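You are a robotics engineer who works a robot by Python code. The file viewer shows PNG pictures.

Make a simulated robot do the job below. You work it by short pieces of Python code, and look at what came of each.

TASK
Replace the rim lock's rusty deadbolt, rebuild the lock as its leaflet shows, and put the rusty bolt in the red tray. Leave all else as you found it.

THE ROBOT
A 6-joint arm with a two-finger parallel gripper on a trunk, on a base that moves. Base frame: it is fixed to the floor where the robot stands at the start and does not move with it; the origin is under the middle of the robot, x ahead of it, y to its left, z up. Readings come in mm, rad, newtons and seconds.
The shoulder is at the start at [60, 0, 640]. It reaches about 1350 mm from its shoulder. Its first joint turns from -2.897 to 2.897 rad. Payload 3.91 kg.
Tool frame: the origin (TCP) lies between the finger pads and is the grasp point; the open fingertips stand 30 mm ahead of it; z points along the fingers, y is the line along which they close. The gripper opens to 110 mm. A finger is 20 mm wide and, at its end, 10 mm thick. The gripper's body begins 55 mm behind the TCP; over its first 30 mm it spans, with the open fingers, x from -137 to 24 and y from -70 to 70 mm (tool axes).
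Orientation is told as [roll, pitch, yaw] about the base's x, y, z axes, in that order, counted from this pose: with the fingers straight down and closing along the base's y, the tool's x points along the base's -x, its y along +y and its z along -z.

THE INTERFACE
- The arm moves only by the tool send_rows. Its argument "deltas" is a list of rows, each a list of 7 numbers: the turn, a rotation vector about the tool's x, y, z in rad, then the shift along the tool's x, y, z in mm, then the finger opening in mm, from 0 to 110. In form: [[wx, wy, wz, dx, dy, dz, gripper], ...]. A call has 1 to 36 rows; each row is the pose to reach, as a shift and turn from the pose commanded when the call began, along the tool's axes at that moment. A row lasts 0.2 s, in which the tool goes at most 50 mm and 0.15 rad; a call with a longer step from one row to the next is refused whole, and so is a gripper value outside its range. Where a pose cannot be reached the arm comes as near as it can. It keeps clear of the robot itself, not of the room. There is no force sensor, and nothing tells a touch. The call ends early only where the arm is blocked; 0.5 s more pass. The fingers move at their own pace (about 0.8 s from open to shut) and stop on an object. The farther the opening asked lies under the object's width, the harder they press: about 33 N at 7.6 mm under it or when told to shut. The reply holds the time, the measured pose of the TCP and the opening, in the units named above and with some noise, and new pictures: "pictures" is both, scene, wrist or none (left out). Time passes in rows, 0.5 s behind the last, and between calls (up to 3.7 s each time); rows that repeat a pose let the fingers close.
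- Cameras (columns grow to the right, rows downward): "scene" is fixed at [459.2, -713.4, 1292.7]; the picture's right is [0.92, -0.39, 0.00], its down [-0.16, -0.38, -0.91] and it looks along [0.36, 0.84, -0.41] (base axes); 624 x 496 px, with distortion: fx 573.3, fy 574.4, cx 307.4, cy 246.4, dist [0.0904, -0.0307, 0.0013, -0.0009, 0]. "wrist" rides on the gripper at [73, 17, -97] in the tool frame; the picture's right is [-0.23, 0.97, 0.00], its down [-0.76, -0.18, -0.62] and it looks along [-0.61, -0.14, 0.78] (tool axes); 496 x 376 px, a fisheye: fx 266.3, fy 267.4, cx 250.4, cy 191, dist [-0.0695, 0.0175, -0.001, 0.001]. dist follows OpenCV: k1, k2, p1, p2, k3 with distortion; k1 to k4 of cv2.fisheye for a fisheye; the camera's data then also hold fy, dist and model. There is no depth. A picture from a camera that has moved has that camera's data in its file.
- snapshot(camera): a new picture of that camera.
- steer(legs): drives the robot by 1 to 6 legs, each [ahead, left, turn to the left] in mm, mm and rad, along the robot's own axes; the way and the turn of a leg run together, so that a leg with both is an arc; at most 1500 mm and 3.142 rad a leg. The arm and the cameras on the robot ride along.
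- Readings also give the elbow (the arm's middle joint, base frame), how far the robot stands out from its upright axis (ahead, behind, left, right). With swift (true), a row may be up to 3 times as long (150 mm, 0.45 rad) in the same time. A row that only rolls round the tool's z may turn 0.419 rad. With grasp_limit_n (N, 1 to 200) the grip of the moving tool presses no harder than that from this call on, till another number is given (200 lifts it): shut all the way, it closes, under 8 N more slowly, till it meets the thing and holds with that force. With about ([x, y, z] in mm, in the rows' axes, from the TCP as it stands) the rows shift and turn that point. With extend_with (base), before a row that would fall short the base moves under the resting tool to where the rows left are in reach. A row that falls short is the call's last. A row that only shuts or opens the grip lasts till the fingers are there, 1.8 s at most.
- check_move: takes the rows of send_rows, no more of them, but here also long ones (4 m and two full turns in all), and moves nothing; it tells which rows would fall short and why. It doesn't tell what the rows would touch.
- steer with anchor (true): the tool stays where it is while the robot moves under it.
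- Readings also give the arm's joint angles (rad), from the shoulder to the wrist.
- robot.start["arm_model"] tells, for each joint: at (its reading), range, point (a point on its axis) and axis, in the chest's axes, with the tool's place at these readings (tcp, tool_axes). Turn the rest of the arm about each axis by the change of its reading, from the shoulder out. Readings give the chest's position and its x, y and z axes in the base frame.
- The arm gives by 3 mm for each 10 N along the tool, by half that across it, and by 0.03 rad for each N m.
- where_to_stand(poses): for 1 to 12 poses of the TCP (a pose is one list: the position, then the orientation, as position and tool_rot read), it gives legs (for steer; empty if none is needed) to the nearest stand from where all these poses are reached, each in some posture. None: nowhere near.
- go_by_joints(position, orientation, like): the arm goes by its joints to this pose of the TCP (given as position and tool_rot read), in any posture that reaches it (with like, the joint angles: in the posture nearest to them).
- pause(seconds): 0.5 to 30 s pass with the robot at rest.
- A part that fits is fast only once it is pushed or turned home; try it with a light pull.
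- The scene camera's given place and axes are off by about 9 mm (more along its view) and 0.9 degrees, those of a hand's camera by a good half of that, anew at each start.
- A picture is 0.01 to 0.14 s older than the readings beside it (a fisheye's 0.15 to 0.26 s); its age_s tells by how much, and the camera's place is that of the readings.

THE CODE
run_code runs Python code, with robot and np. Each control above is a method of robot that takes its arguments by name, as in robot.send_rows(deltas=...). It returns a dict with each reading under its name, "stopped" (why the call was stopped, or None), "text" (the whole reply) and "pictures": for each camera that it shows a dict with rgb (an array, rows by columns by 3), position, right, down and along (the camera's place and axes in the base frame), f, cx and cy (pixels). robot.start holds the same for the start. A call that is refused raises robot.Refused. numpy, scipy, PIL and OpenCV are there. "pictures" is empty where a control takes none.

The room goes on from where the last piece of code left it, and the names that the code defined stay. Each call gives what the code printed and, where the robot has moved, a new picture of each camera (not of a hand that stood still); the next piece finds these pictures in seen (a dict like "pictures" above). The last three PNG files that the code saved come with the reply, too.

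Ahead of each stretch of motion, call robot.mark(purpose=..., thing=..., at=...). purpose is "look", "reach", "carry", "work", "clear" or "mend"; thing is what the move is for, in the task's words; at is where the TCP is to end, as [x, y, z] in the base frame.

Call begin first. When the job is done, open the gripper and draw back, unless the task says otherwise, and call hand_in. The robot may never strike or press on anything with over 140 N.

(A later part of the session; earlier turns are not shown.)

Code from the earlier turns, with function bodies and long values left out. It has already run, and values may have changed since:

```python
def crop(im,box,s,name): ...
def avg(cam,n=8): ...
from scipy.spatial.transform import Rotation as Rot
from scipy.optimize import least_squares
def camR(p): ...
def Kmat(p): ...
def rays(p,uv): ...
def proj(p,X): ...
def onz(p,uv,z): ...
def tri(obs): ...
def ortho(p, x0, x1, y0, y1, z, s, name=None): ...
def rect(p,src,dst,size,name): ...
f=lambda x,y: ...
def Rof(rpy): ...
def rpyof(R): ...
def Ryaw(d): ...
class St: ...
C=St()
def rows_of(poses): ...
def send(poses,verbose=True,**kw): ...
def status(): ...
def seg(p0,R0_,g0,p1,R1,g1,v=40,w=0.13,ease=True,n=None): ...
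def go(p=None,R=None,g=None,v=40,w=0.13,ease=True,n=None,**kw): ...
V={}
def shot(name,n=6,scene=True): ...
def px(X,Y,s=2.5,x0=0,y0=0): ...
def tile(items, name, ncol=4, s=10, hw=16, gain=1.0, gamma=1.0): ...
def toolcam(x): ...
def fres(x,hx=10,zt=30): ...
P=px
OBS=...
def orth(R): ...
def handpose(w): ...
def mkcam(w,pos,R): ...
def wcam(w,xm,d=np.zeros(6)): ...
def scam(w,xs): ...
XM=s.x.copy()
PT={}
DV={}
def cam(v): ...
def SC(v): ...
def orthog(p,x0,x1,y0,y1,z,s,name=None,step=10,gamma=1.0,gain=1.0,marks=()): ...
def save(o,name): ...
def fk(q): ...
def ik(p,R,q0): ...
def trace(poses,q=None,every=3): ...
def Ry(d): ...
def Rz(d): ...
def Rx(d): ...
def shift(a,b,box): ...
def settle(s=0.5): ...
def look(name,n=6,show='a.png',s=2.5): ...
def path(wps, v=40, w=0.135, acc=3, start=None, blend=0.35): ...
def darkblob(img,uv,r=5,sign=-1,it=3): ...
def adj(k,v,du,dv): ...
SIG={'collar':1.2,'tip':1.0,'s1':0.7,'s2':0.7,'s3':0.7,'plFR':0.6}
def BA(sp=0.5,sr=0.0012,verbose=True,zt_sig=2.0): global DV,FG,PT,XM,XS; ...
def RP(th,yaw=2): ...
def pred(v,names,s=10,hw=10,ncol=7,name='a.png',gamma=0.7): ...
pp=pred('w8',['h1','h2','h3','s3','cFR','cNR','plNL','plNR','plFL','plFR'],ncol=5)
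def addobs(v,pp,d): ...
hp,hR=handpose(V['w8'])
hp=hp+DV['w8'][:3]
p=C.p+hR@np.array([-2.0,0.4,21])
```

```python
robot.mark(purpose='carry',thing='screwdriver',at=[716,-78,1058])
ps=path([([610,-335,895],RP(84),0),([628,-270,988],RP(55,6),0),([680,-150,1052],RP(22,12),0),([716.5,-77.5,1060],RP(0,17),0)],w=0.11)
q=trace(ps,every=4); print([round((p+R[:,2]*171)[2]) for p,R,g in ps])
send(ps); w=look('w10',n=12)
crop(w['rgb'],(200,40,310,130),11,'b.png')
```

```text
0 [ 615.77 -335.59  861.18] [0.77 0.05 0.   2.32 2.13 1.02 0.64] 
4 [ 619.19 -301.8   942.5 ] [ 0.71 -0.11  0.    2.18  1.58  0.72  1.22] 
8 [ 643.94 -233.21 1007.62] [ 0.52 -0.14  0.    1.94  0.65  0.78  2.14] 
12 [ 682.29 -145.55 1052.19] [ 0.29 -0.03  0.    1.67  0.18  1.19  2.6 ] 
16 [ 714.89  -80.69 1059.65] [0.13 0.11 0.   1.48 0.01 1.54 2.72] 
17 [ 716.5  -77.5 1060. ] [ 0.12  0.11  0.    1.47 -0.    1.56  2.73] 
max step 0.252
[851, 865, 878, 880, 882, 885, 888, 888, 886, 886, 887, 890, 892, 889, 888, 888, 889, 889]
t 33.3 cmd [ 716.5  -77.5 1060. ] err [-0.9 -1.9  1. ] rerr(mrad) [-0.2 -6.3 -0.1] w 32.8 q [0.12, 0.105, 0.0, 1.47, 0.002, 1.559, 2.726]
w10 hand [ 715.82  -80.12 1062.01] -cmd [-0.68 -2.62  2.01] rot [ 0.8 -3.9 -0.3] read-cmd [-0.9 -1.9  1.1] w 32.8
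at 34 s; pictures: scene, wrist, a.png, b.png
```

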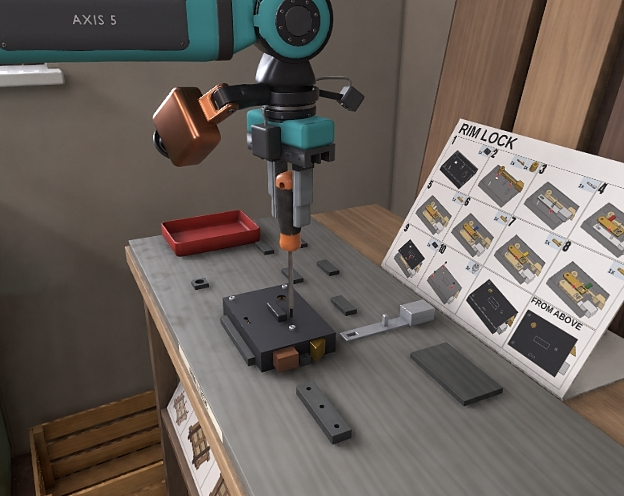

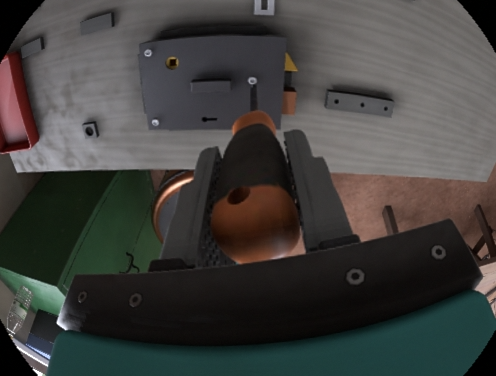

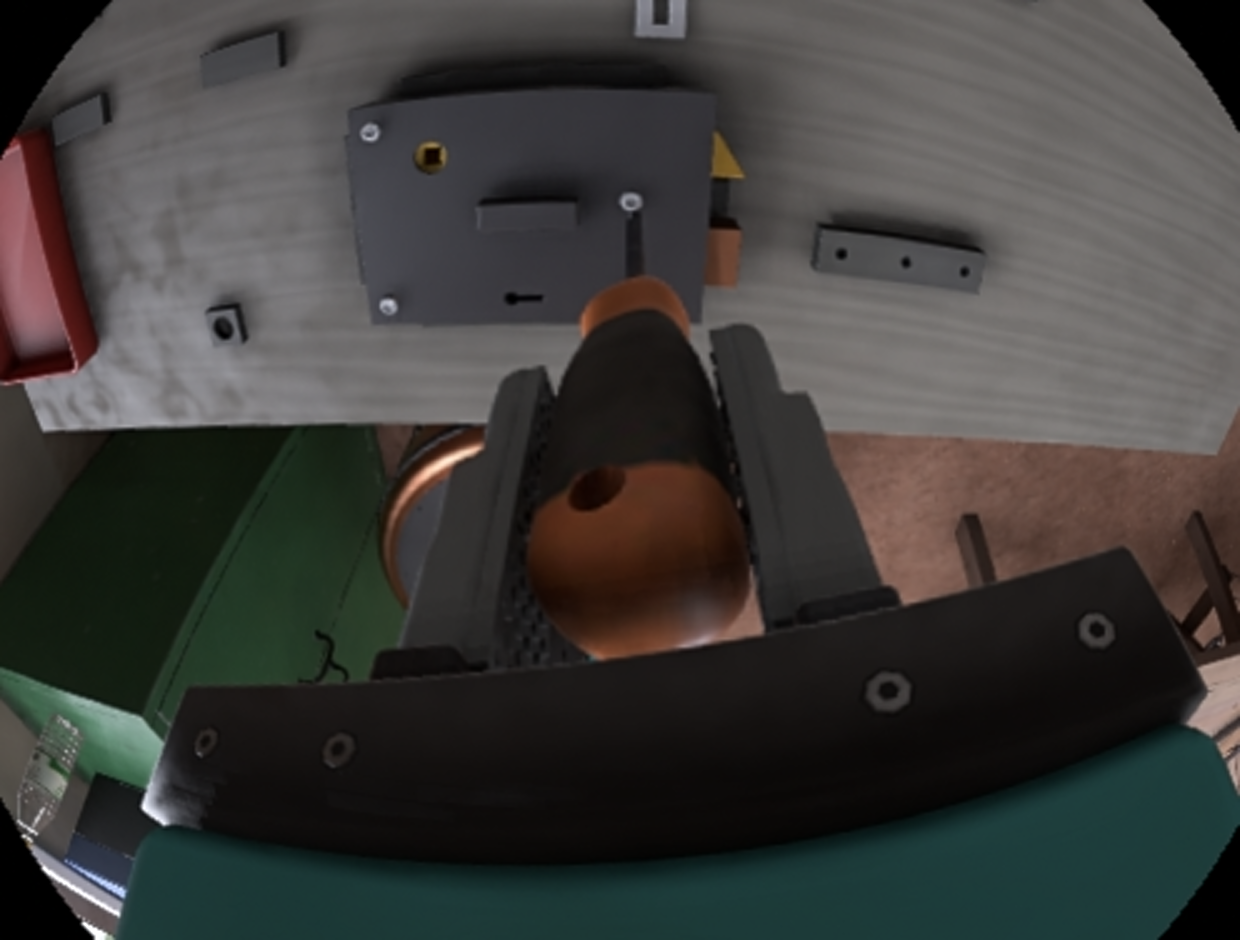

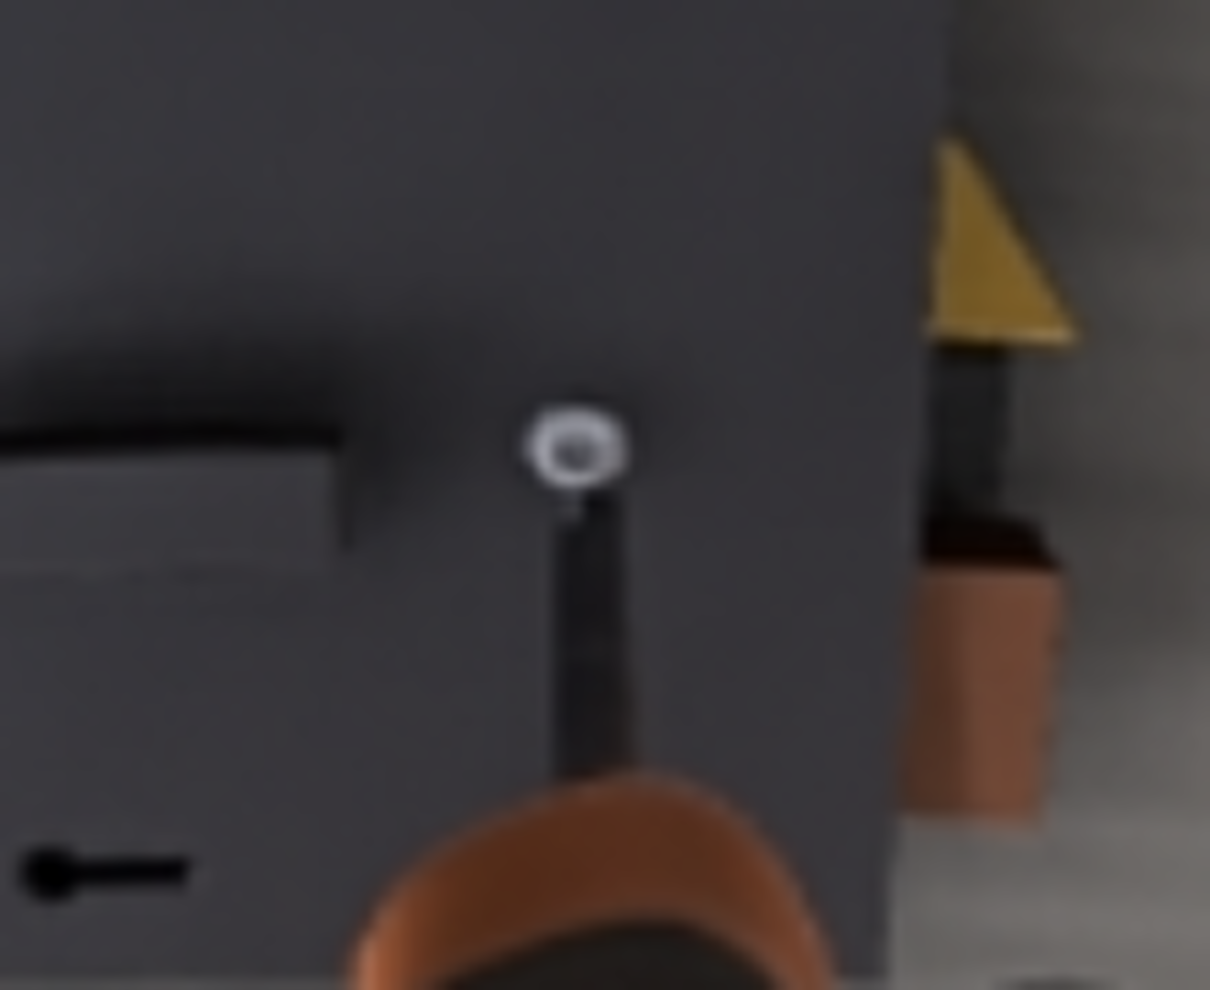

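```python
pp=pred('w10',['h1','h2','h3','s1','s2','s3','fol','ring','cFR','cFL','cNR'],ncol=6)
tile([(V['w9']['f32'],P(636,214),'tip9'),(V['w10']['f32'],P(636,214),'tip10'),(V['w9']['S']['f32'],(441.5,454),'tip S9'),(V['w10']['S']['f32'],(291,319),'tip S10')],'b.png',s=14,hw=12,gamma=0.6)
print(shift(V['w9']['f32'],V['w10']['f32'],(222,180,260,212)))
```

```text
[ 0.46 -0.77]
at 34 s; pictures: a.png, b.png
```

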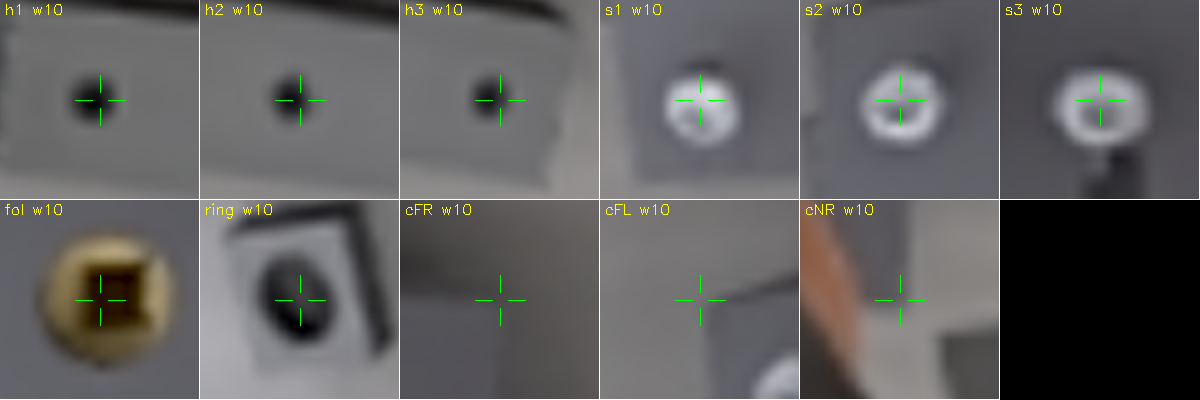

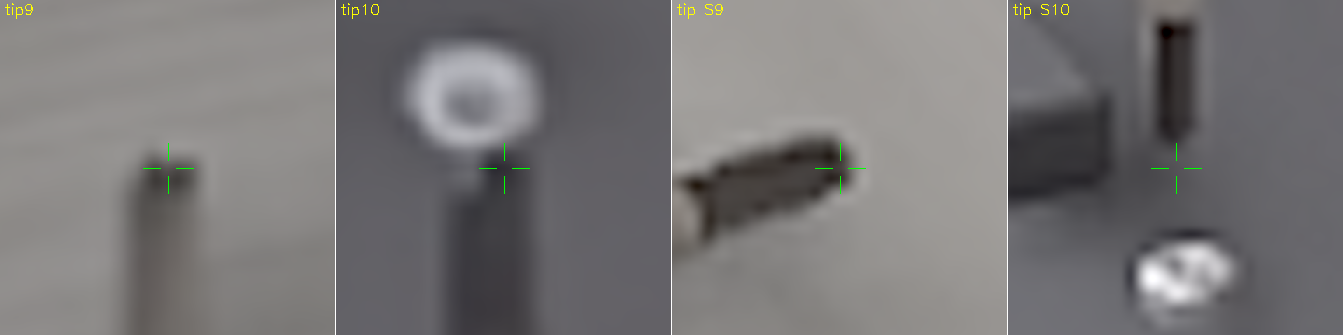

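```python
addobs('w10',pp,{'h1':(-0.7,0),'h2':(-0.8,-0.1),'h3':(-1,-0.2),'s1':(0.2,1.0),'s2':(0.1,0.5),'s3':(0.2,0.8),'fol':(0.6,-0.2),'ring':(-0.4,0),'cFR':(0.2,0),'cFL':(0.5,0.4),'cNR':(0.7,1.2)})
OBS.pop('col2',None)
BA()
def hand(v):
    hp,hR=handpose(V[v]); d=DV.get(v,np.zeros(6)); return hp+d[:3],Rot.from_rotvec(d[3:]).as_matrix()@hR
TIPUV=np.add(P(636,214),(-0.3,-0.8))
X,e=tri([(cam('w10'),TIPUV),(SC('w10'),(290.9,317.0))]); hp,hR=hand('w10'); print(X,e,hR.T@(X-hp))
X9,e=tri([(cam('w9'),TIPUV),(SC('w9'),(442.2,453.2))]); hp9,hR9=hand('w9'); print(X9,e,hR9.T@(X9-hp9))
# shaft direction from both pictures
def ridge(img,u0,v,hw=5,sign=-1):
    g=np.float32(img).mean(2); us=np.arange(int(u0)-hw,int(u0)+hw+2); a=g[v,us]; bg=(a[0]+a[-1])/2; e=np.clip(np.abs(a-bg),0,None); e=np.minimum(e,0.6*e.max()); return (e*us).sum()/e.sum()
print([ (v,round(ridge(V['w10']['S']['f32'],291,v,4),2)) for v in (254,258,262,290,295,300,310,313)])
print(proj(SC('w10'),[hp+hR@np.array([0,0,z]) for z in (70,100,140,171)]))
print(proj(cam('w10'),[hp+hR@np.array([0,0,z]) for z in (70,100,140,171)]),TIPUV)
```

```text
mount [-4.35 -2.02  5.71] [3.09 1.37 7.11] sd [0.3  0.26 0.6 ] [1.51 1.97 1.28] finger [ 9.42 27.39] [0.11 0.56]
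scene [2.98 3.79 7.6 ] [ 4.91 -4.29 -9.04]
SF [ 0.49 -0.54  0.38 -0.65 -0.07 -0.34 -0.68 -0.2   0.92  0.01 -0.28 -0.89]
w0 rms 0.12 [] (array([-0.18,  0.02, -0.14]), array([ 0.08,  0.22, -0.08]))
w1 rms 0.38 [('collar', [0.8, 1.3])] (array([-1.67,  0.59,  1.38]), array([ 2.26, -0.98, -0.96]))
w10 rms 0.27 [] (array([ 0.08, -0.04,  0.21]), array([-0.48, -0.2 ,  0.1 ]))
w2 rms 0.36 [] (array([-0.58,  0.33,  1.16]), array([ 0.09, -1.01,  0.34]))
w3 rms 0.37 [] (array([-1.45,  5.96,  0.11]), array([-3.1 ,  0.44,  1.67]))
w4b rms 0.3 [] (array([-1.62, -0.2 , -0.53]), array([-0.28,  0.14,  0.33]))
w5 rms 0.07 [] (array([0.23, 0.08, 0.17]), array([ 0.1 , -0.01, -0.15]))
w6 rms 0.09 [] (array([ 0.72, -0.13, -0.16]), array([-0.16, -0.09, -0.52]))
w7 rms 0.18 [] (array([0.83, 0.82, 1.19]), array([ 0.66, -0.34, -0.29]))
w8 rms 0.22 [] (array([-0.14, -0.11,  0.06]), array([ 0.32,  0.1 , -0.18]))
S rms 0.3 [('plNL', [0.1, -1.1])] 
h1 [ 694.25 -184.15  852.57]; h2 [ 695.41 -220.22  852.54]; h3 [ 696.59 -256.3   852.55]; s1 [663.21  33.04 874.38]; s2 [749.1   36.09 874.36]; s3 [715.39 -79.25 874.33]; fol [734.36   9.37 871.16]; ring [642.17 154.03 849.16]; cFR [ 766.64 -111.43  871.16]; cFL [760.76  48.34 871.26]; cNR [ 657.5  -115.28  871.26]; plNL [ 854.38 -164.29  846.84]; plNR [ 858.86 -272.85  846.92]; plFL [ 914.1  -161.58  847.11]; plFR [ 918.21 -270.88  847.05]; collar [ 823.13 -370.36  851.27]; tip [ 720.89 -372.01  845.89]; tip2 [ 784.84 -332.39  846.3 ]; 
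[714.17 -80.88 890.98] [array([-0.3,  0.4]), array([0.4, 0.1])] [ -2.56   0.02 171.23]
[ 785.03 -332.14  846.79] [array([-0.2, -0.1]), array([0. , 0.2])] [ -2.     0.23 171.18]
[(254, np.float64(290.38)), (258, np.float64(290.31)), (262, np.float64(290.12)), (290, np.float64(291.4)), (295, np.float64(290.44)), (300, np.float64(291.0)), (310, np.float64(290.96)), (313, np.float64(291.37))]
[[291.78 249.07]
 [292.07 269.78]
 [292.43 296.39]
 [292.7  316.3 ]]
[[253.72 121.65]
 [253.41 106.19]
 [253.11  91.29]
 [252.93  82.68]] [253.8  84.5]
at 34 s; pictures: none, as the robot has not moved
```

```python
TIP=np.array([-2.3,0.1,171.2])
BL={'s1':(9,+1),'s2':(9,+1),'s3':(9,+1),'h1':(5,-1),'h2':(5,-1),'h3':(5,-1),'ring':(13,-1)}
def inview(uv,m=8):
    u,v=uv; return m<u<496-m and m<v<255-0.0*(u) and np.hypot(u-250,v-191)<255
def locate(v,names,sp=1.0,sr=0.002,verbose=True):
    w=V[v]; c=wcam(w,XM); obs={}
    for k in names:
        uv=proj(c,PT[k])[0]
        if not inview(uv): continue
        dia,sg=BL[k]; r=int(np.ceil(dia/2*266/np.linalg.norm(PT[k]-c['position'])+2.5))
        b=darkblob(w['f32'],tuple(uv),r,sg,it=4)
        if np.hypot(*(b-uv))<3.5: obs[k]=b
    def f(d):
        c=wcam(w,XM,d); return np.r_[((proj(c,[PT[k] for k in obs])-np.array(list(obs.values())))/0.3).ravel(),d[:3]/sp,d[3:]/sr]
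    if obs:
        so=least_squares(f,np.zeros(6),loss='soft_l1'); DV[v]=so.x
        if verbose: print('locate',so.x[:3],so.x[3:]*1e3,{k:(so.fun[2*i:2*i+2]*0.3).round(1).tolist() for i,k in enumerate(obs)})
    return obs
def tipw(v):
    hp,hR=hand(v); return hp+hR@TIP
def tipview(v,name='b.png',tgt=None):
    t=tipw(v); S=SC(v); us=proj(S,t if tgt is None else tgt)[0]
    tile([(V[v]['f32'],TIPUV,'wrist'),(S['f32'],tuple(us),'scene',proj(S,t))],name,ncol=2,s=16,hw=16,gamma=0.7)
d0=DV['w10'].copy(); locate('w10',['s1','s2','h1','h2','h3','ring']); print(tipw('w10')); DV['w10']=d0; print(tipw('w10'))
robot.mark(purpose='work',thing='cover screw 3 (undo)',at=[717,-76,1040])
d=np.array([*PT['s3'][:2],878])-tipw('w10'); print(d)
go(C.p+d,n=3); w=look('w11',n=10,show=None); locate('w11',['s1','s2','h1','h2','h3','ring']); print(tipw('w11')-PT['s3']); tipview('w11')
```

```text
locate [ 0.4  -0.47  0.81] [ 0.51  0.14 -0.49] {'s1': [0.2, -0.3], 's2': [0.1, -0.0], 'h1': [-0.0, -0.0], 'h2': [0.0, 0.0], 'h3': [0.1, 0.0], 'ring': [-0.9, 0.3]}
[714.7  -81.14 891.61]
[714.44 -80.89 891.01]
[  0.95   1.64 -13.01]
t 34.7 cmd [ 717.45  -75.86 1046.99] err [ 0.05 -1.64  1.81] rerr(mrad) [-1.1 -6.6 -1.1] w 32.8 q [0.119, 0.105, 0.0, 1.494, 0.002, 1.534, 2.728]
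w11 hand [ 716.96  -78.96 1048.11] -cmd [-0.49 -3.1   1.12] rot [ 0.8 -5.2  0.2] read-cmd [-0.05 -1.64  2.01] w 32.8
locate [-0.2  -0.36  1.56] [ 0.23  0.53 -0.8 ] {'s1': [0.1, -0.5], 's2': [0.1, 0.1], 'h1': [-0.0, -0.0], 'h2': [-0.0, 0.1], 'h3': [0.1, 0.1], 'ring': [-1.0, 0.2]}
[-0.   -0.67  4.13]
at 35 s; pictures: scene, wrist, b.png
```

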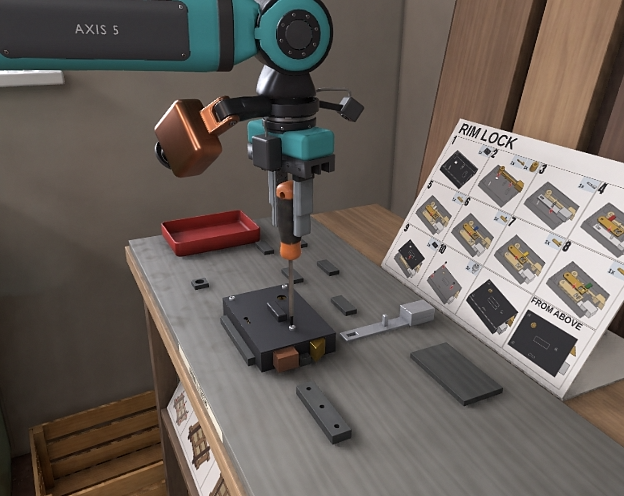

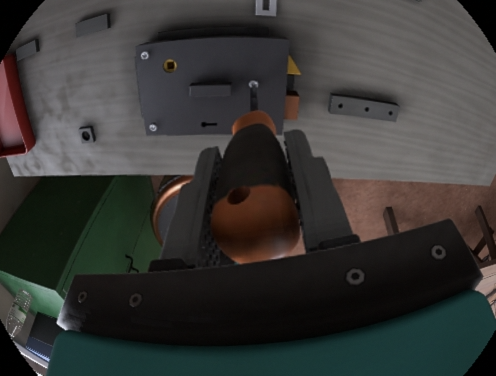

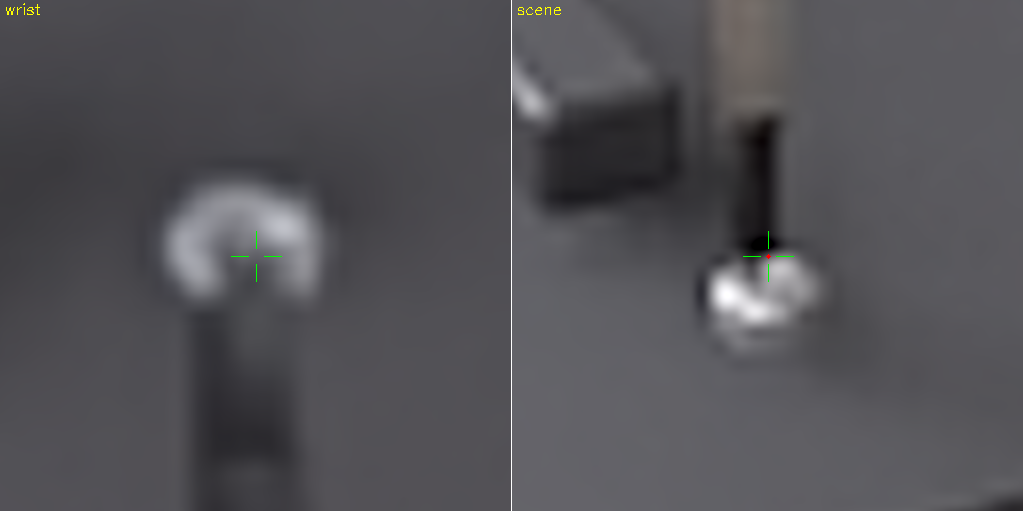

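```python
go(C.p+[0,0.5,-8.5],n=3); w=look('w12',n=10,show=None); locate('w12',['s1','s2','h1','h2','h3','ring']); print(tipw('w12')-PT['s3'],C.last['position']); tipview('w12')
```

```text
t 35.9 cmd [ 717.45  -75.36 1038.49] err [-0.65 -0.74  6.11] rerr(mrad) [-7.5 -9.6 -2.1] w 32.8 q [0.115, 0.103, 0.0, 1.503, -0.005, 1.522, 2.731]
w12 hand [ 716.69  -79.15 1044.06] -cmd [-0.76 -3.78  5.57] rot [-4.6 -7.7 -0.3] read-cmd [-0.65 -1.04  6.11] w 32.8
locate [0.59 0.29 1.76] [ 0.76  0.04 -1.03] {'s1': [0.1, -0.4], 's2': [0.0, 0.0], 'h1': [-0.0, -0.1], 'h2': [-0.0, 0.1], 'h3': [0.1, 0.1], 'ring': [-0.4, 0.2]}
[ 1.03 -1.03  0.29] [716.8, -76.4, 1044.6]
at 36 s; pictures: scene, wrist, b.png
```

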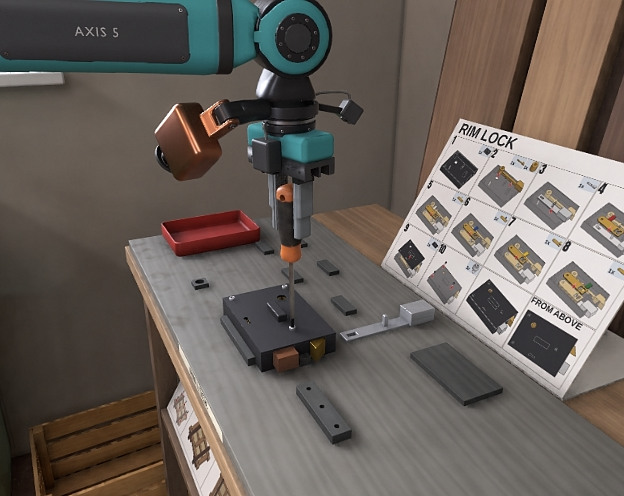

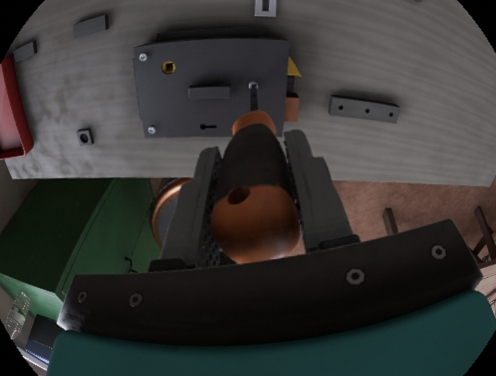

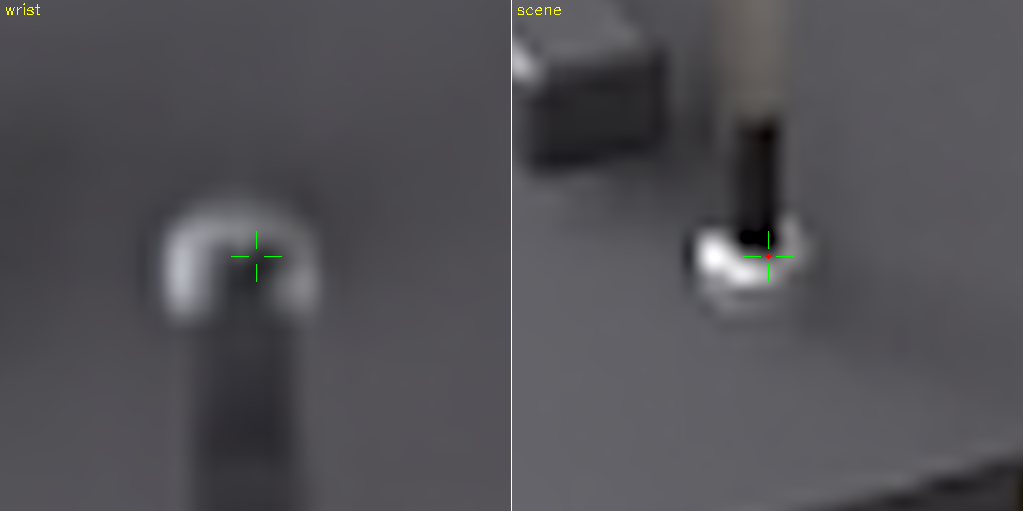

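```python
def spin(deg,dtip=(0,0,0),w=0.14,acc=2,**kw):
    # turn about the vertical through the tip; + = anticlockwise from above
    t0=C.p+C.R@TIP; T=abs(np.radians(deg))/w; acc=min(acc,T); n=int(np.ceil(T+acc)); tt=np.linspace(0,T+acc,n+1)[1:]
    ss=np.where(tt<acc,tt**2/(2*acc),np.where(tt>T,T-(T+acc-tt)**2/(2*acc),tt-acc/2))/T
    ps=[]
    for s_ in ss:
        R=Rz(deg*s_)@C.R; ps.append((t0+np.array(dtip)*s_-R@TIP,R,C.g))
    return send(ps,**kw)
def yawof(R): return np.degrees(rpyof(R)[2])
def chk(name,k,names=None,n=8):
    w=look(name,n=n,show=None); locate(name,names or [a for a in BL if a!=k]); print('tip-screw',tipw(name)-PT[k],'read',C.last['position'],'yaw',round(yawof(C.R),1),'q7',C.last['joint angles'][6]); tipview(name,tgt=PT[k])
spin(100,(-0.3,0.6,0.5)); chk('w13','s3')
```

```text
t 39.9 cmd [ 713.85  -73.53 1038.99] err [-1.95 -0.97  4.41] rerr(mrad) [-9.4 -5.9 -1.4] w 32.8 q [0.112, 0.098, 0.0, 1.511, -0.007, 1.522, 0.991]
w13 hand [ 712.52  -74.1  1044.44] -cmd [-1.32 -0.57  5.46] rot [-8.7 -6.1  1.6] read-cmd [-1.85 -1.07  4.41] w 32.8
locate [-0.37  0.26  0.02] [0.04 0.27 0.54] {'h1': [-1.2, -0.7], 'h2': [0.0, 0.3], 'h3': [0.8, 0.0]}
tip-screw [-1.1   1.92 -1.03] read [712.0, -74.6, 1043.4] yaw -63.0 q7 0.99
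at 40 s; pictures: scene, wrist, b.png
```

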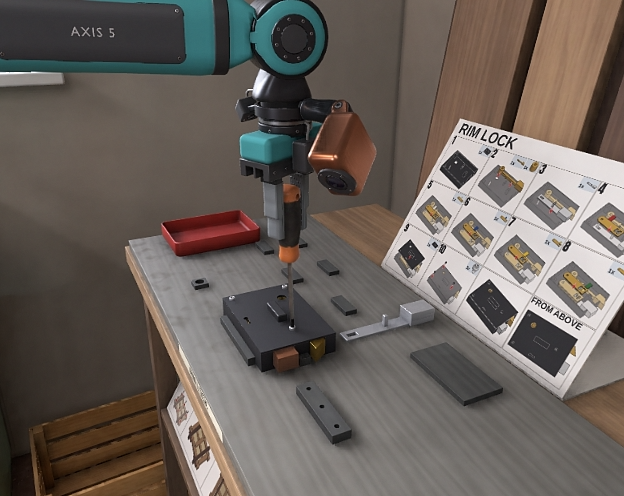

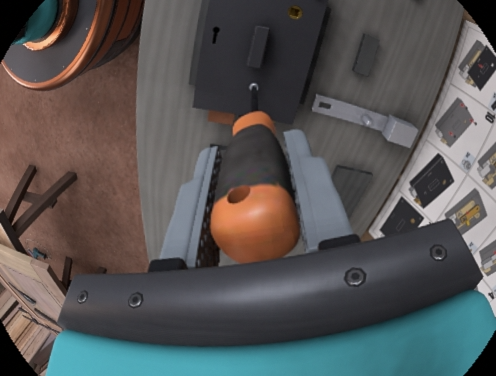

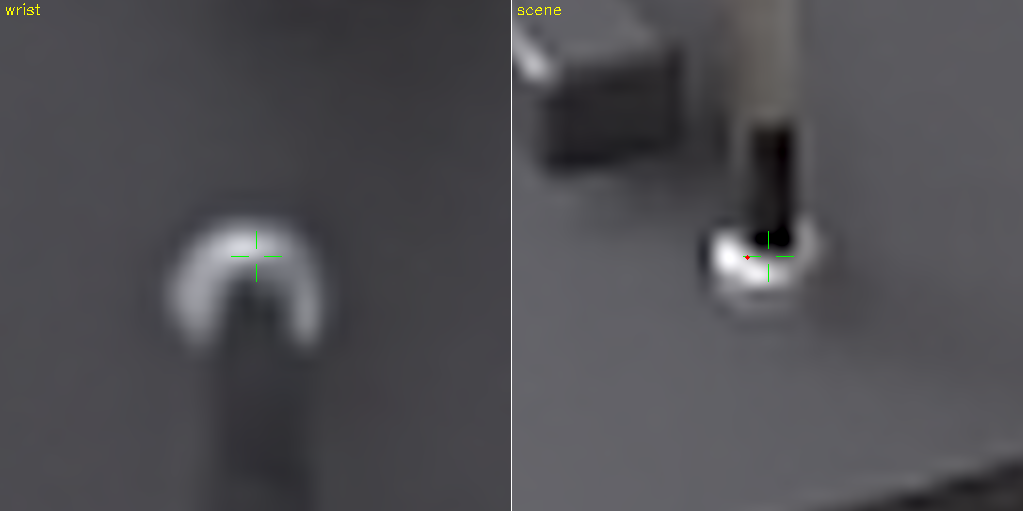

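```python
ks=[k for k in V if k!='S' and k not in ('w1','w2','w3')]
A=[];B=[]
for k in ks:
    w=V[k]; hp,hR=handpose(w); rp,rR=w['read']; cp,cR=w['cmd']
    print(k,'yaw',round(yawof(cR)),'hand-read',hp-rp,'tool',hR.T@(hp-rp),'rot',np.round(Rot.from_matrix(hR@rR.T).as_rotvec()*1e3,1),'read-cmd',rp-cp,'DV',DV.get(k,np.zeros(6))[:3])
    A.append(np.c_[hR,np.eye(3)]); B.append(hp-rp)
x,*_=np.linalg.lstsq(np.vstack(A),np.concatenate(B),rcond=None); print(x,(np.vstack(A)@x-np.concatenate(B)).reshape(-1,3))
print(shift(V['w12']['f32'],V['w13']['f32'],(222,180,260,212)),shift(V['w10']['f32'],V['w12']['f32'],(222,180,260,212)),shift(V['w10']['f32'],V['w12']['f32'],(228,105,280,135)))
```

```text
w0 yaw 0 hand-read [-0.4  -0.71  0.7 ] tool [ 0.4  -0.71 -0.7 ] rot [-0.1  0.   0. ] read-cmd [0. 0. 0.] DV [-0.18  0.02 -0.14]
w4 yaw 1 hand-read [-0.21 -1.19  1.06] tool [ 0.24 -1.18 -1.06] rot [-1.5 -1.8  3.2] read-cmd [-0.1  1.   1.1] DV [0. 0. 0.]
w4b yaw 1 hand-read [-0.13 -1.12  1.05] tool [ 0.15 -1.12 -1.05] rot [ 0.3 -1.6  2.9] read-cmd [-0.1  1.   1.1] DV [-1.62 -0.2  -0.53]
w5 yaw 1 hand-read [-0.91 -1.07  0.29] tool [ 0.93 -1.05 -0.29] rot [-0.7  0.   3. ] read-cmd [-1.4  0.   1.6] DV [0.23 0.08 0.17]
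w6 yaw -178 hand-read [-1.18 -0.55  0.12] tool [-1.2   0.51 -0.12] rot [ 0.9 -0.4  2.3] read-cmd [-0.9 -0.6  1.1] DV [ 0.72 -0.13 -0.16]
w7 yaw -178 hand-read [-0.85 -1.34 -1.14] tool [-0.89  1.3   1.14] rot [-1.2 -1.9  1.3] read-cmd [-1.3 -0.3  0.4] DV [0.83 0.82 1.19]
w8 yaw -178 hand-read [-1.57 -1.9   1.15] tool [ 1.06  1.84 -1.7 ] rot [-0.3  0.1  0.5] read-cmd [-0.1  0.4  0.3] DV [-0.14 -0.11  0.06]
w9 yaw -178 hand-read [-0.35 -2.23  1.75] tool [ 1.74  2.21 -0.51] rot [-0.7  0.3 -0.5] read-cmd [-2.25  0.7   1.09] DV [0. 0. 0.]
w10 yaw -163 hand-read [ 0.22 -0.72  0.91] tool [ 0.01  0.76 -0.91] rot [1.9 2.7 0.8] read-cmd [-0.9 -1.9  1.1] DV [ 0.08 -0.04  0.21]
w11 yaw -163 hand-read [-0.44 -1.46 -0.89] tool [-0.86  1.26  0.89] rot [1.9 1.4 1.3] read-cmd [-0.05 -1.64  2.01] DV [-0.2  -0.36  1.56]
w12 yaw -163 hand-read [-0.11 -2.75 -0.54] tool [-0.91  2.59  0.55] rot [1.  1.4 0.9] read-cmd [-0.65 -1.04  6.11] DV [0.59 0.29 1.76]
w13 yaw -63 hand-read [0.52 0.5  1.04] tool [ 0.19  0.69 -1.05] rot [-1.1 -1.1  3.1] read-cmd [-1.85 -1.07  4.41] DV [-0.37  0.26  0.02]
[ 0.16  0.45  0.22 -0.56 -1.15  0.61] [[-0.32  0.01 -0.3 ]
 [-0.52  0.49 -0.66]
 [-0.61  0.42 -0.65]
 [ 0.17  0.36  0.1 ]
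 [ 0.8  -1.04  0.27]
 [ 0.46 -0.25  1.54]
 [ 1.25  0.31 -0.39]
 [ 0.02  0.65 -0.99]
 [-0.5  -0.8  -0.51]
 [ 0.17 -0.07  1.29]
 [-0.17  1.22  0.94]
 [-0.76 -1.3  -0.65]]
[-0.36 -0.67] [0.14 0.06] [0.18 0.04]
at 40 s; pictures: none, as the robot has not moved
```

```python
def spin(deg,dtip=(0,0,0),w=0.28,acc=2,**kw):
    t0=C.p+C.R@TIP; T=abs(np.radians(deg))/w; acc=min(acc,T); n=int(np.ceil(T+acc)); tt=np.linspace(0,T+acc,n+1)[1:]
    ss=np.where(tt<acc,tt**2/(2*acc),np.where(tt>T,T-(T+acc-tt)**2/(2*acc),tt-acc/2))/T
    ps=[]
    for s_ in ss:
        R=Rz(deg*s_)@C.R; ps.append((t0+np.array(dtip)*s_-R@TIP,R,C.g))
    # keep each call under half a turn so that the rotation vectors are unambiguous
    return ps
def sendspin(deg,dtip=(0,0,0),w=0.28,acc=2,verbose=True,check=False):
    ps=spin(deg,dtip,w,acc); t0=C.p+C.R@TIP; rows=[]; ang=0; Rp=C.R
    for p,R,g in ps:
        ang+=Rot.from_matrix(Rp.T@R).as_rotvec()[2]; Rp=R
        rows.append([0,0,float(ang),*[float(a) for a in C.R.T@(p+R@TIP-t0)],float(g)])
    if check: return robot.check_move(deltas=rows,about=TIP.tolist())['text']
    r=robot.send_rows(deltas=rows,about=TIP.tolist()); C.last=r; C.p,C.R=ps[-1][0],ps[-1][1]
    if r['stopped']: print('STOPPED',r['stopped'],r['text'])
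    if verbose: status()
    return r
TIP=np.array([-3.5,0,171.2])
try: print(sendspin(220,(0,0,0.5),check=True))
except Exception as e: print('check',e)
try:
    sendspin(220,(0,0,0.5)); chk('w14','s3',['s1','s2','ring'])
except robot.Refused as e: print('refused',e)
```

```text
every row is in reach
t 44.0 cmd [ 718.66  -78.01 1039.49] err [-0.56 -1.09  5.01] rerr(mrad) [-1.7 -9.1 -2.2] w 32.8 q [0.12, 0.105, 0.0, 1.501, -0.002, 1.524, -2.859]
w14 hand [ 717.3   -82.72 1044.54] -cmd [-1.36 -4.7   5.05] rot [-1.1 -6.9  2.1] read-cmd [-0.66 -1.09  5.01] w 32.8
locate [0.58 0.18 1.09] [ 2.67  0.38 -1.55] {'s2': [0.2, -0.2], 'ring': [-1.3, 1.9]}
tip-screw [ 0.39 -1.66  0.08] read [718.0, -79.1, 1044.5] yaw 157.0 q7 -2.859
at 45 s; pictures: scene, wrist, b.png
```

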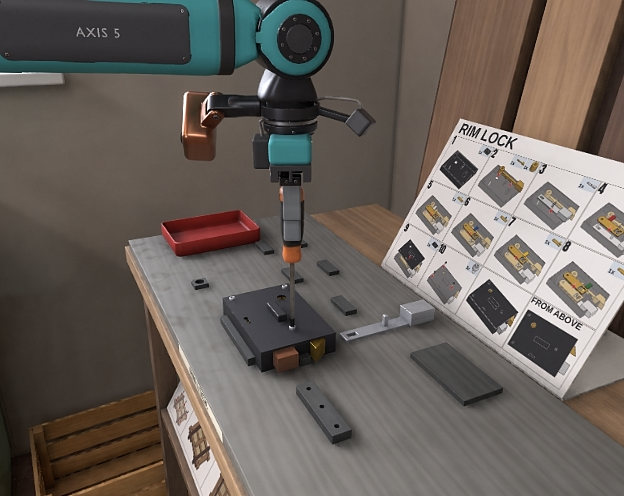

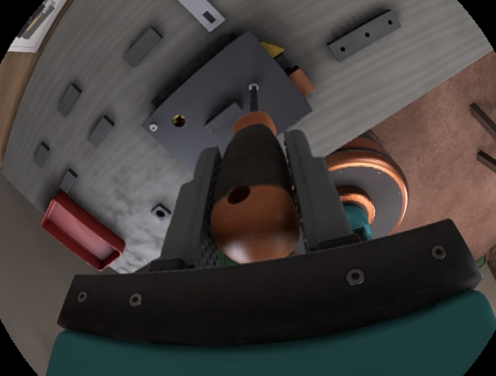

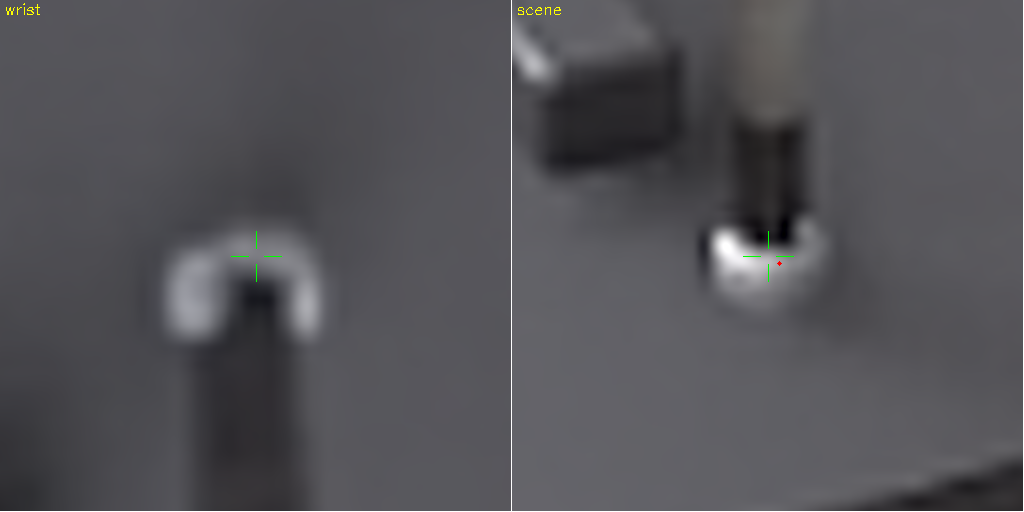

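```python
def tipuv_scene(v):
    g=V[v]['S']['f32'].mean(2); return g
go(C.p+[0,0,10],n=2,verbose=False)
sendspin(-270,w=0.38)
chk('w15','s3',['s1','s2','h1','h2','h3'])
us=proj(SC('w10'),PT['s3'])[0]
tile([(V[k]['S']['f32'],tuple(us-[0,4]),k) for k in ('w0','w10','w11','w12','w13','w14','w15')],'a.png',ncol=7,s=12,hw=9,gamma=0.7)
```

```text
t 48.9 cmd [ 716.8   -73.42 1049.49] err [-1.6  -2.48  0.51] rerr(mrad) [ 2.5 -4.3  3.2] w 32.8 q [0.115, 0.103, 0.0, 1.491, 0.003, 1.543, 1.854]
w15 hand [ 715.8   -75.74 1051.22] -cmd [-1.01 -2.32  1.73] rot [ 2.2 -3.5  6.1] read-cmd [-1.6  -2.68  0.41] w 32.8
locate [ 0.43  0.3  -0.08] [ 0.17 -0.3  -0.24] {'s1': [0.0, -0.0]}
tip-screw [0.15 0.99 5.59] read [715.2, -76.1, 1049.9] yaw -113.0 q7 1.852
at 49 s; pictures: scene, wrist, b.png, a.png
```

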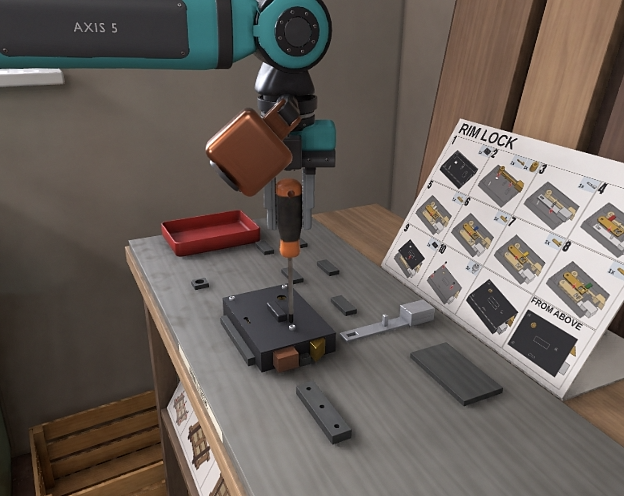

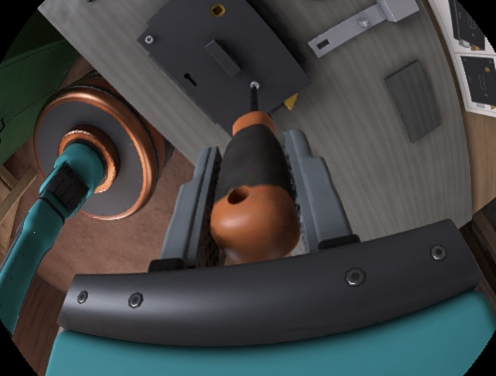

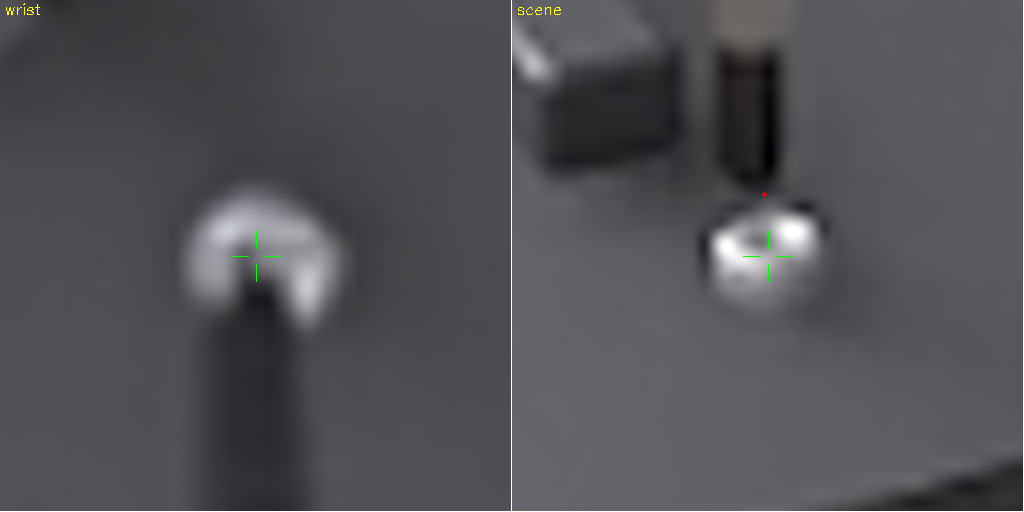

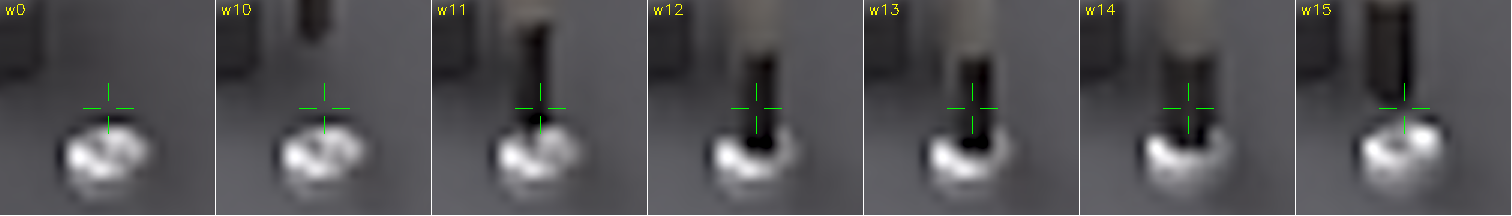

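```python
def rise(v,k,ref='w0'):
    # height gain of a screw head from the scene picture (lower half of the head is left out)
    us=proj(SC(v),PT[k])[0]; out=[]
    for n in (ref,v):
        g=V[n]['S']['f32'].mean(2); u,vv=int(round(us[0])),int(round(us[1]))
        a=g[vv-12:vv+5,u-6:u+6]; e=np.clip(a-140,0,None); out.append((e*np.arange(vv-12,vv+5)[:,None]).sum()/e.sum())
    return (out[0]-out[1])/(us[1]-proj(SC(v),PT[k]+[0,0,1])[0][1])
print('rise',rise('w15','s3'))
go(C.p+[0.7,-0.3,-9.2],n=3)
sendspin(270,(0,0,1.0)); chk('w16','s3',['s2'])
tile([(V[k]['S']['f32'],tuple(us-[0,4]),k) for k in ('w12','w13','w14','w15','w16')],'a.png',ncol=5,s=14,hw=9,gamma=0.7)
```

```text
rise 1.117958772582788
t 50.5 cmd [ 717.5   -73.72 1040.29] err [-1.5  -2.08  3.71] rerr(mrad) [-2.1 -2.4 -2.8] w 32.8 q [0.113, 0.105, 0.0, 1.501, -0.002, 1.529, 1.862]
t 54.9 cmd [ 719.36  -78.31 1041.29] err [-1.06  0.61  3.21] rerr(mrad) [-9.3 -9.1 -1.2] w 32.8 q [0.115, 0.106, 0.0, 1.499, -0.009, 1.525, -2.854]
w16 hand [ 717.36  -80.19 1044.79] -cmd [-1.99 -1.88  3.5 ] rot [-7.8 -3.   0.8] read-cmd [-0.76  0.41  3.21] w 32.8
locate [ 0.86  0.03 -0.05] [-0.   -0.45 -0.3 ] {'s2': [-0.1, -0.0]}
tip-screw [ 0.19 -0.87 -0.8 ] read [718.6, -77.9, 1044.5] yaw 157.0 q7 -2.855
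at 55 s; pictures: scene, wrist, b.png, a.png
```

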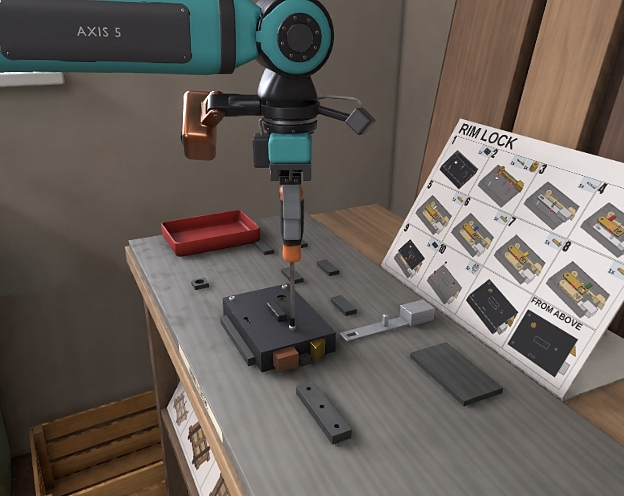

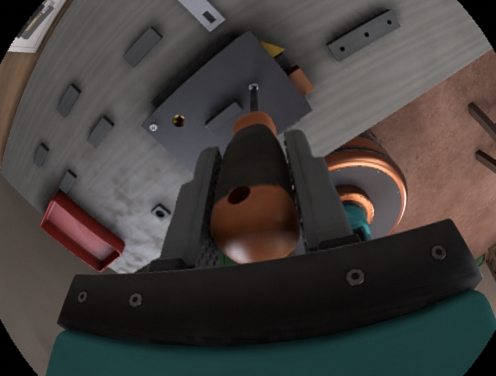

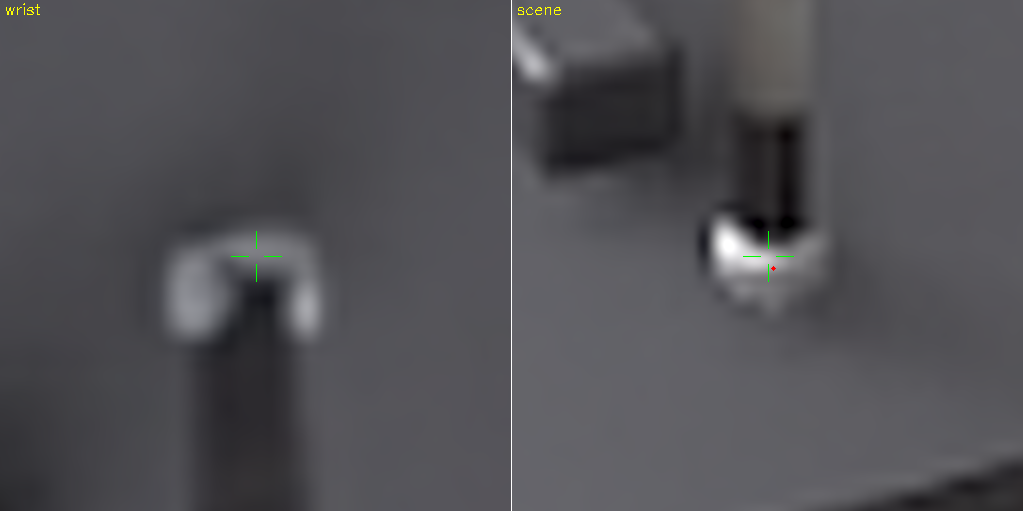

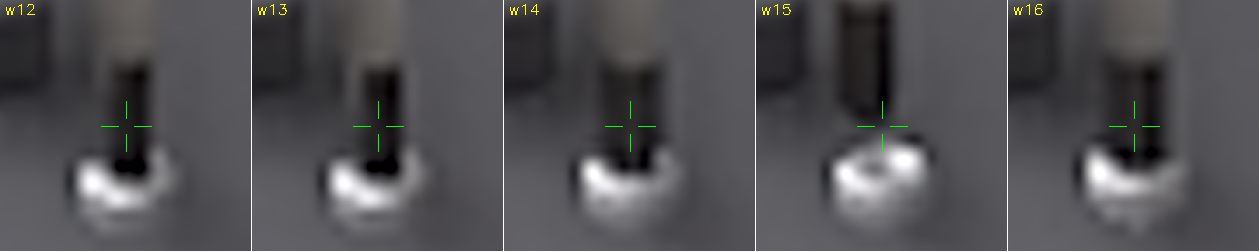

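```python
def drvz(v,k):
    # height of the shaft/bit boundary above its place in w14, from the scene picture
    c=SC(v); g=c['f32'][...,0]; us=proj(c,PT[k])[0]; u=int(round(us[0])); v0=int(round(us[1]))
    sub=g[v0-20:v0-4,u-3:u+4]; col=np.argmax(np.convolve(sub[:5].mean(0),[1,1,1],'valid'))
    pr=sub[:,col:col+3].mean(1); hi=pr[:4].mean(); lo=pr.min(); mid=(hi+lo)/2
    i=np.where(pr<mid)[0][0]; vv=v0-20+i-1+(pr[i-1]-mid)/(pr[i-1]-pr[i])
    zs=np.arange(5,40,0.05); return zs[np.argmin(np.abs(proj(c,PT[k]+np.outer(zs,[0,0,1]))[:,1]-vv))]
for v in ('w12','w13','w14','w16'): print(v,drvz(v,'s3'))
print(shift(V['w14']['S']['f32'],V['w16']['S']['f32'],(278,243,306,270)),shift(V['w14']['S']['f32'],V['w16']['S']['f32'],(286,310,299,324)))
print(proj(SC('w16'),[[715,-79,975],[715,-79,976],[715,-79,890],[715,-79,891]]))
```

```text
w12 14.099999999999968
w13 13.34999999999997
w14 13.549999999999969
w16 14.349999999999966
[-0.05 -0.52] [ 0.01 -0.24]
[[290.73 260.86]
 [290.72 260.17]
 [291.31 316.92]
 [291.3  316.29]]
at 55 s; pictures: none, as the robot has not moved
```

```python
def ramp(T,acc):
    acc=min(acc,T); n=int(np.ceil(T+acc-1e-6)); tt=np.linspace(0,T+acc,n+1)[1:]
    return np.where(tt<acc,tt**2/(2*acc),np.where(tt>T,T-(T+acc-tt)**2/(2*acc),tt-acc/2))/T
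def sendtip(seq,verbose=False):
    # seq: (yaw change deg, base shift of the tip) from the pose now
    t0=C.p+C.R@TIP; rows=[[0,0,float(-np.radians(a)),*[float(x) for x in C.R.T@np.array(d,float)],float(C.g)] for a,d in seq]
    r=robot.send_rows(deltas=rows,about=TIP.tolist()); C.last=r
    a,d=seq[-1]; C.R=Rz(a)@C.R; C.p=t0+np.array(d,float)-C.R@TIP
    if r['stopped']: print('STOPPED',r['stopped'],r['text'])
    if verbose: status()
def stroke(sg,dz,lift=8.5,deg=270,dxy=(0,0),wf=0.3):
    # sg +1 undo, -1 do up; lift, wind back, seat, turn
    A=np.radians(deg); e=np.array([*dxy,0.])
    seq=[(0,[0,0,lift*0.6]),(0,[0,0,lift])]
    seq+=[(-sg*deg*s,e*s+[0,0,lift]) for s in ramp(A/0.4,2)]
    seq+=[(-sg*deg,e+[0,0,lift*0.4]),(-sg*deg,e+[0,0,0])]
    seq+=[(-sg*deg*(1-s),e+[0,0,dz*s]) for s in ramp(A/wf,2)]
    if len(seq)<=36: sendtip(seq)
    else:
        i=len(seq)-len(ramp(A/wf,2)); a0,d0=seq[i-1]; sendtip(seq[:i]); sendtip([(a-a0,np.array(d)-d0) for a,d in seq[i:]])
def colz(v,ref,k):
    c=SC(v); u,vv=proj(c,PT[k]+[0,0,104])[0]; u=int(round(u)); vv=int(round(vv))
    s_=shift(V[ref]['S']['f32'],V[v]['S']['f32'],(u-13,vv-15,u+14,vv+10)); return -s_[1]/(vv*0+(proj(c,PT[k]+[0,0,104])-proj(c,PT[k]+[0,0,105]))[0,1])
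NS=17
def nxt():
    global NS; NS+=1; return 'w%d'%NS
hist=['w14','w16']
for i in range(2):
    stroke(+1,0.75); v=nxt(); look(v,n=8,show=None); print(v,'rise since last',round(colz(v,hist[-1],'s3'),2),'bit z',drvz(v,'s3'),C.last['position']); hist.append(v)
tile([(V[k]['S']['f32'],tuple(us-[0,4]),k) for k in hist]+[(V[k]['f32'],TIPUV,k) for k in hist],'a.png',ncol=len(hist),s=14,hw=9,gamma=0.7)
```

```text
w18 hand [ 717.77  -81.79 1046.15] -cmd [-1.59 -3.48  4.11] rot [ 1.  -8.3  3.4] read-cmd [-0.66 -1.49  3.86] w 32.8
w18 rise since last -0.02 bit z 14.949999999999964 [718.7, -79.8, 1045.9]
w19 hand [ 716.7   -80.01 1046.14] -cmd [-2.65 -1.69  3.35] rot [ -2.8 -10.7   5.9] read-cmd [-1.56 -0.19  2.31] w 32.8
w19 rise since last 0.69 bit z 15.099999999999964 [717.8, -78.5, 1045.1]
at 72 s; pictures: scene, wrist, a.png
```

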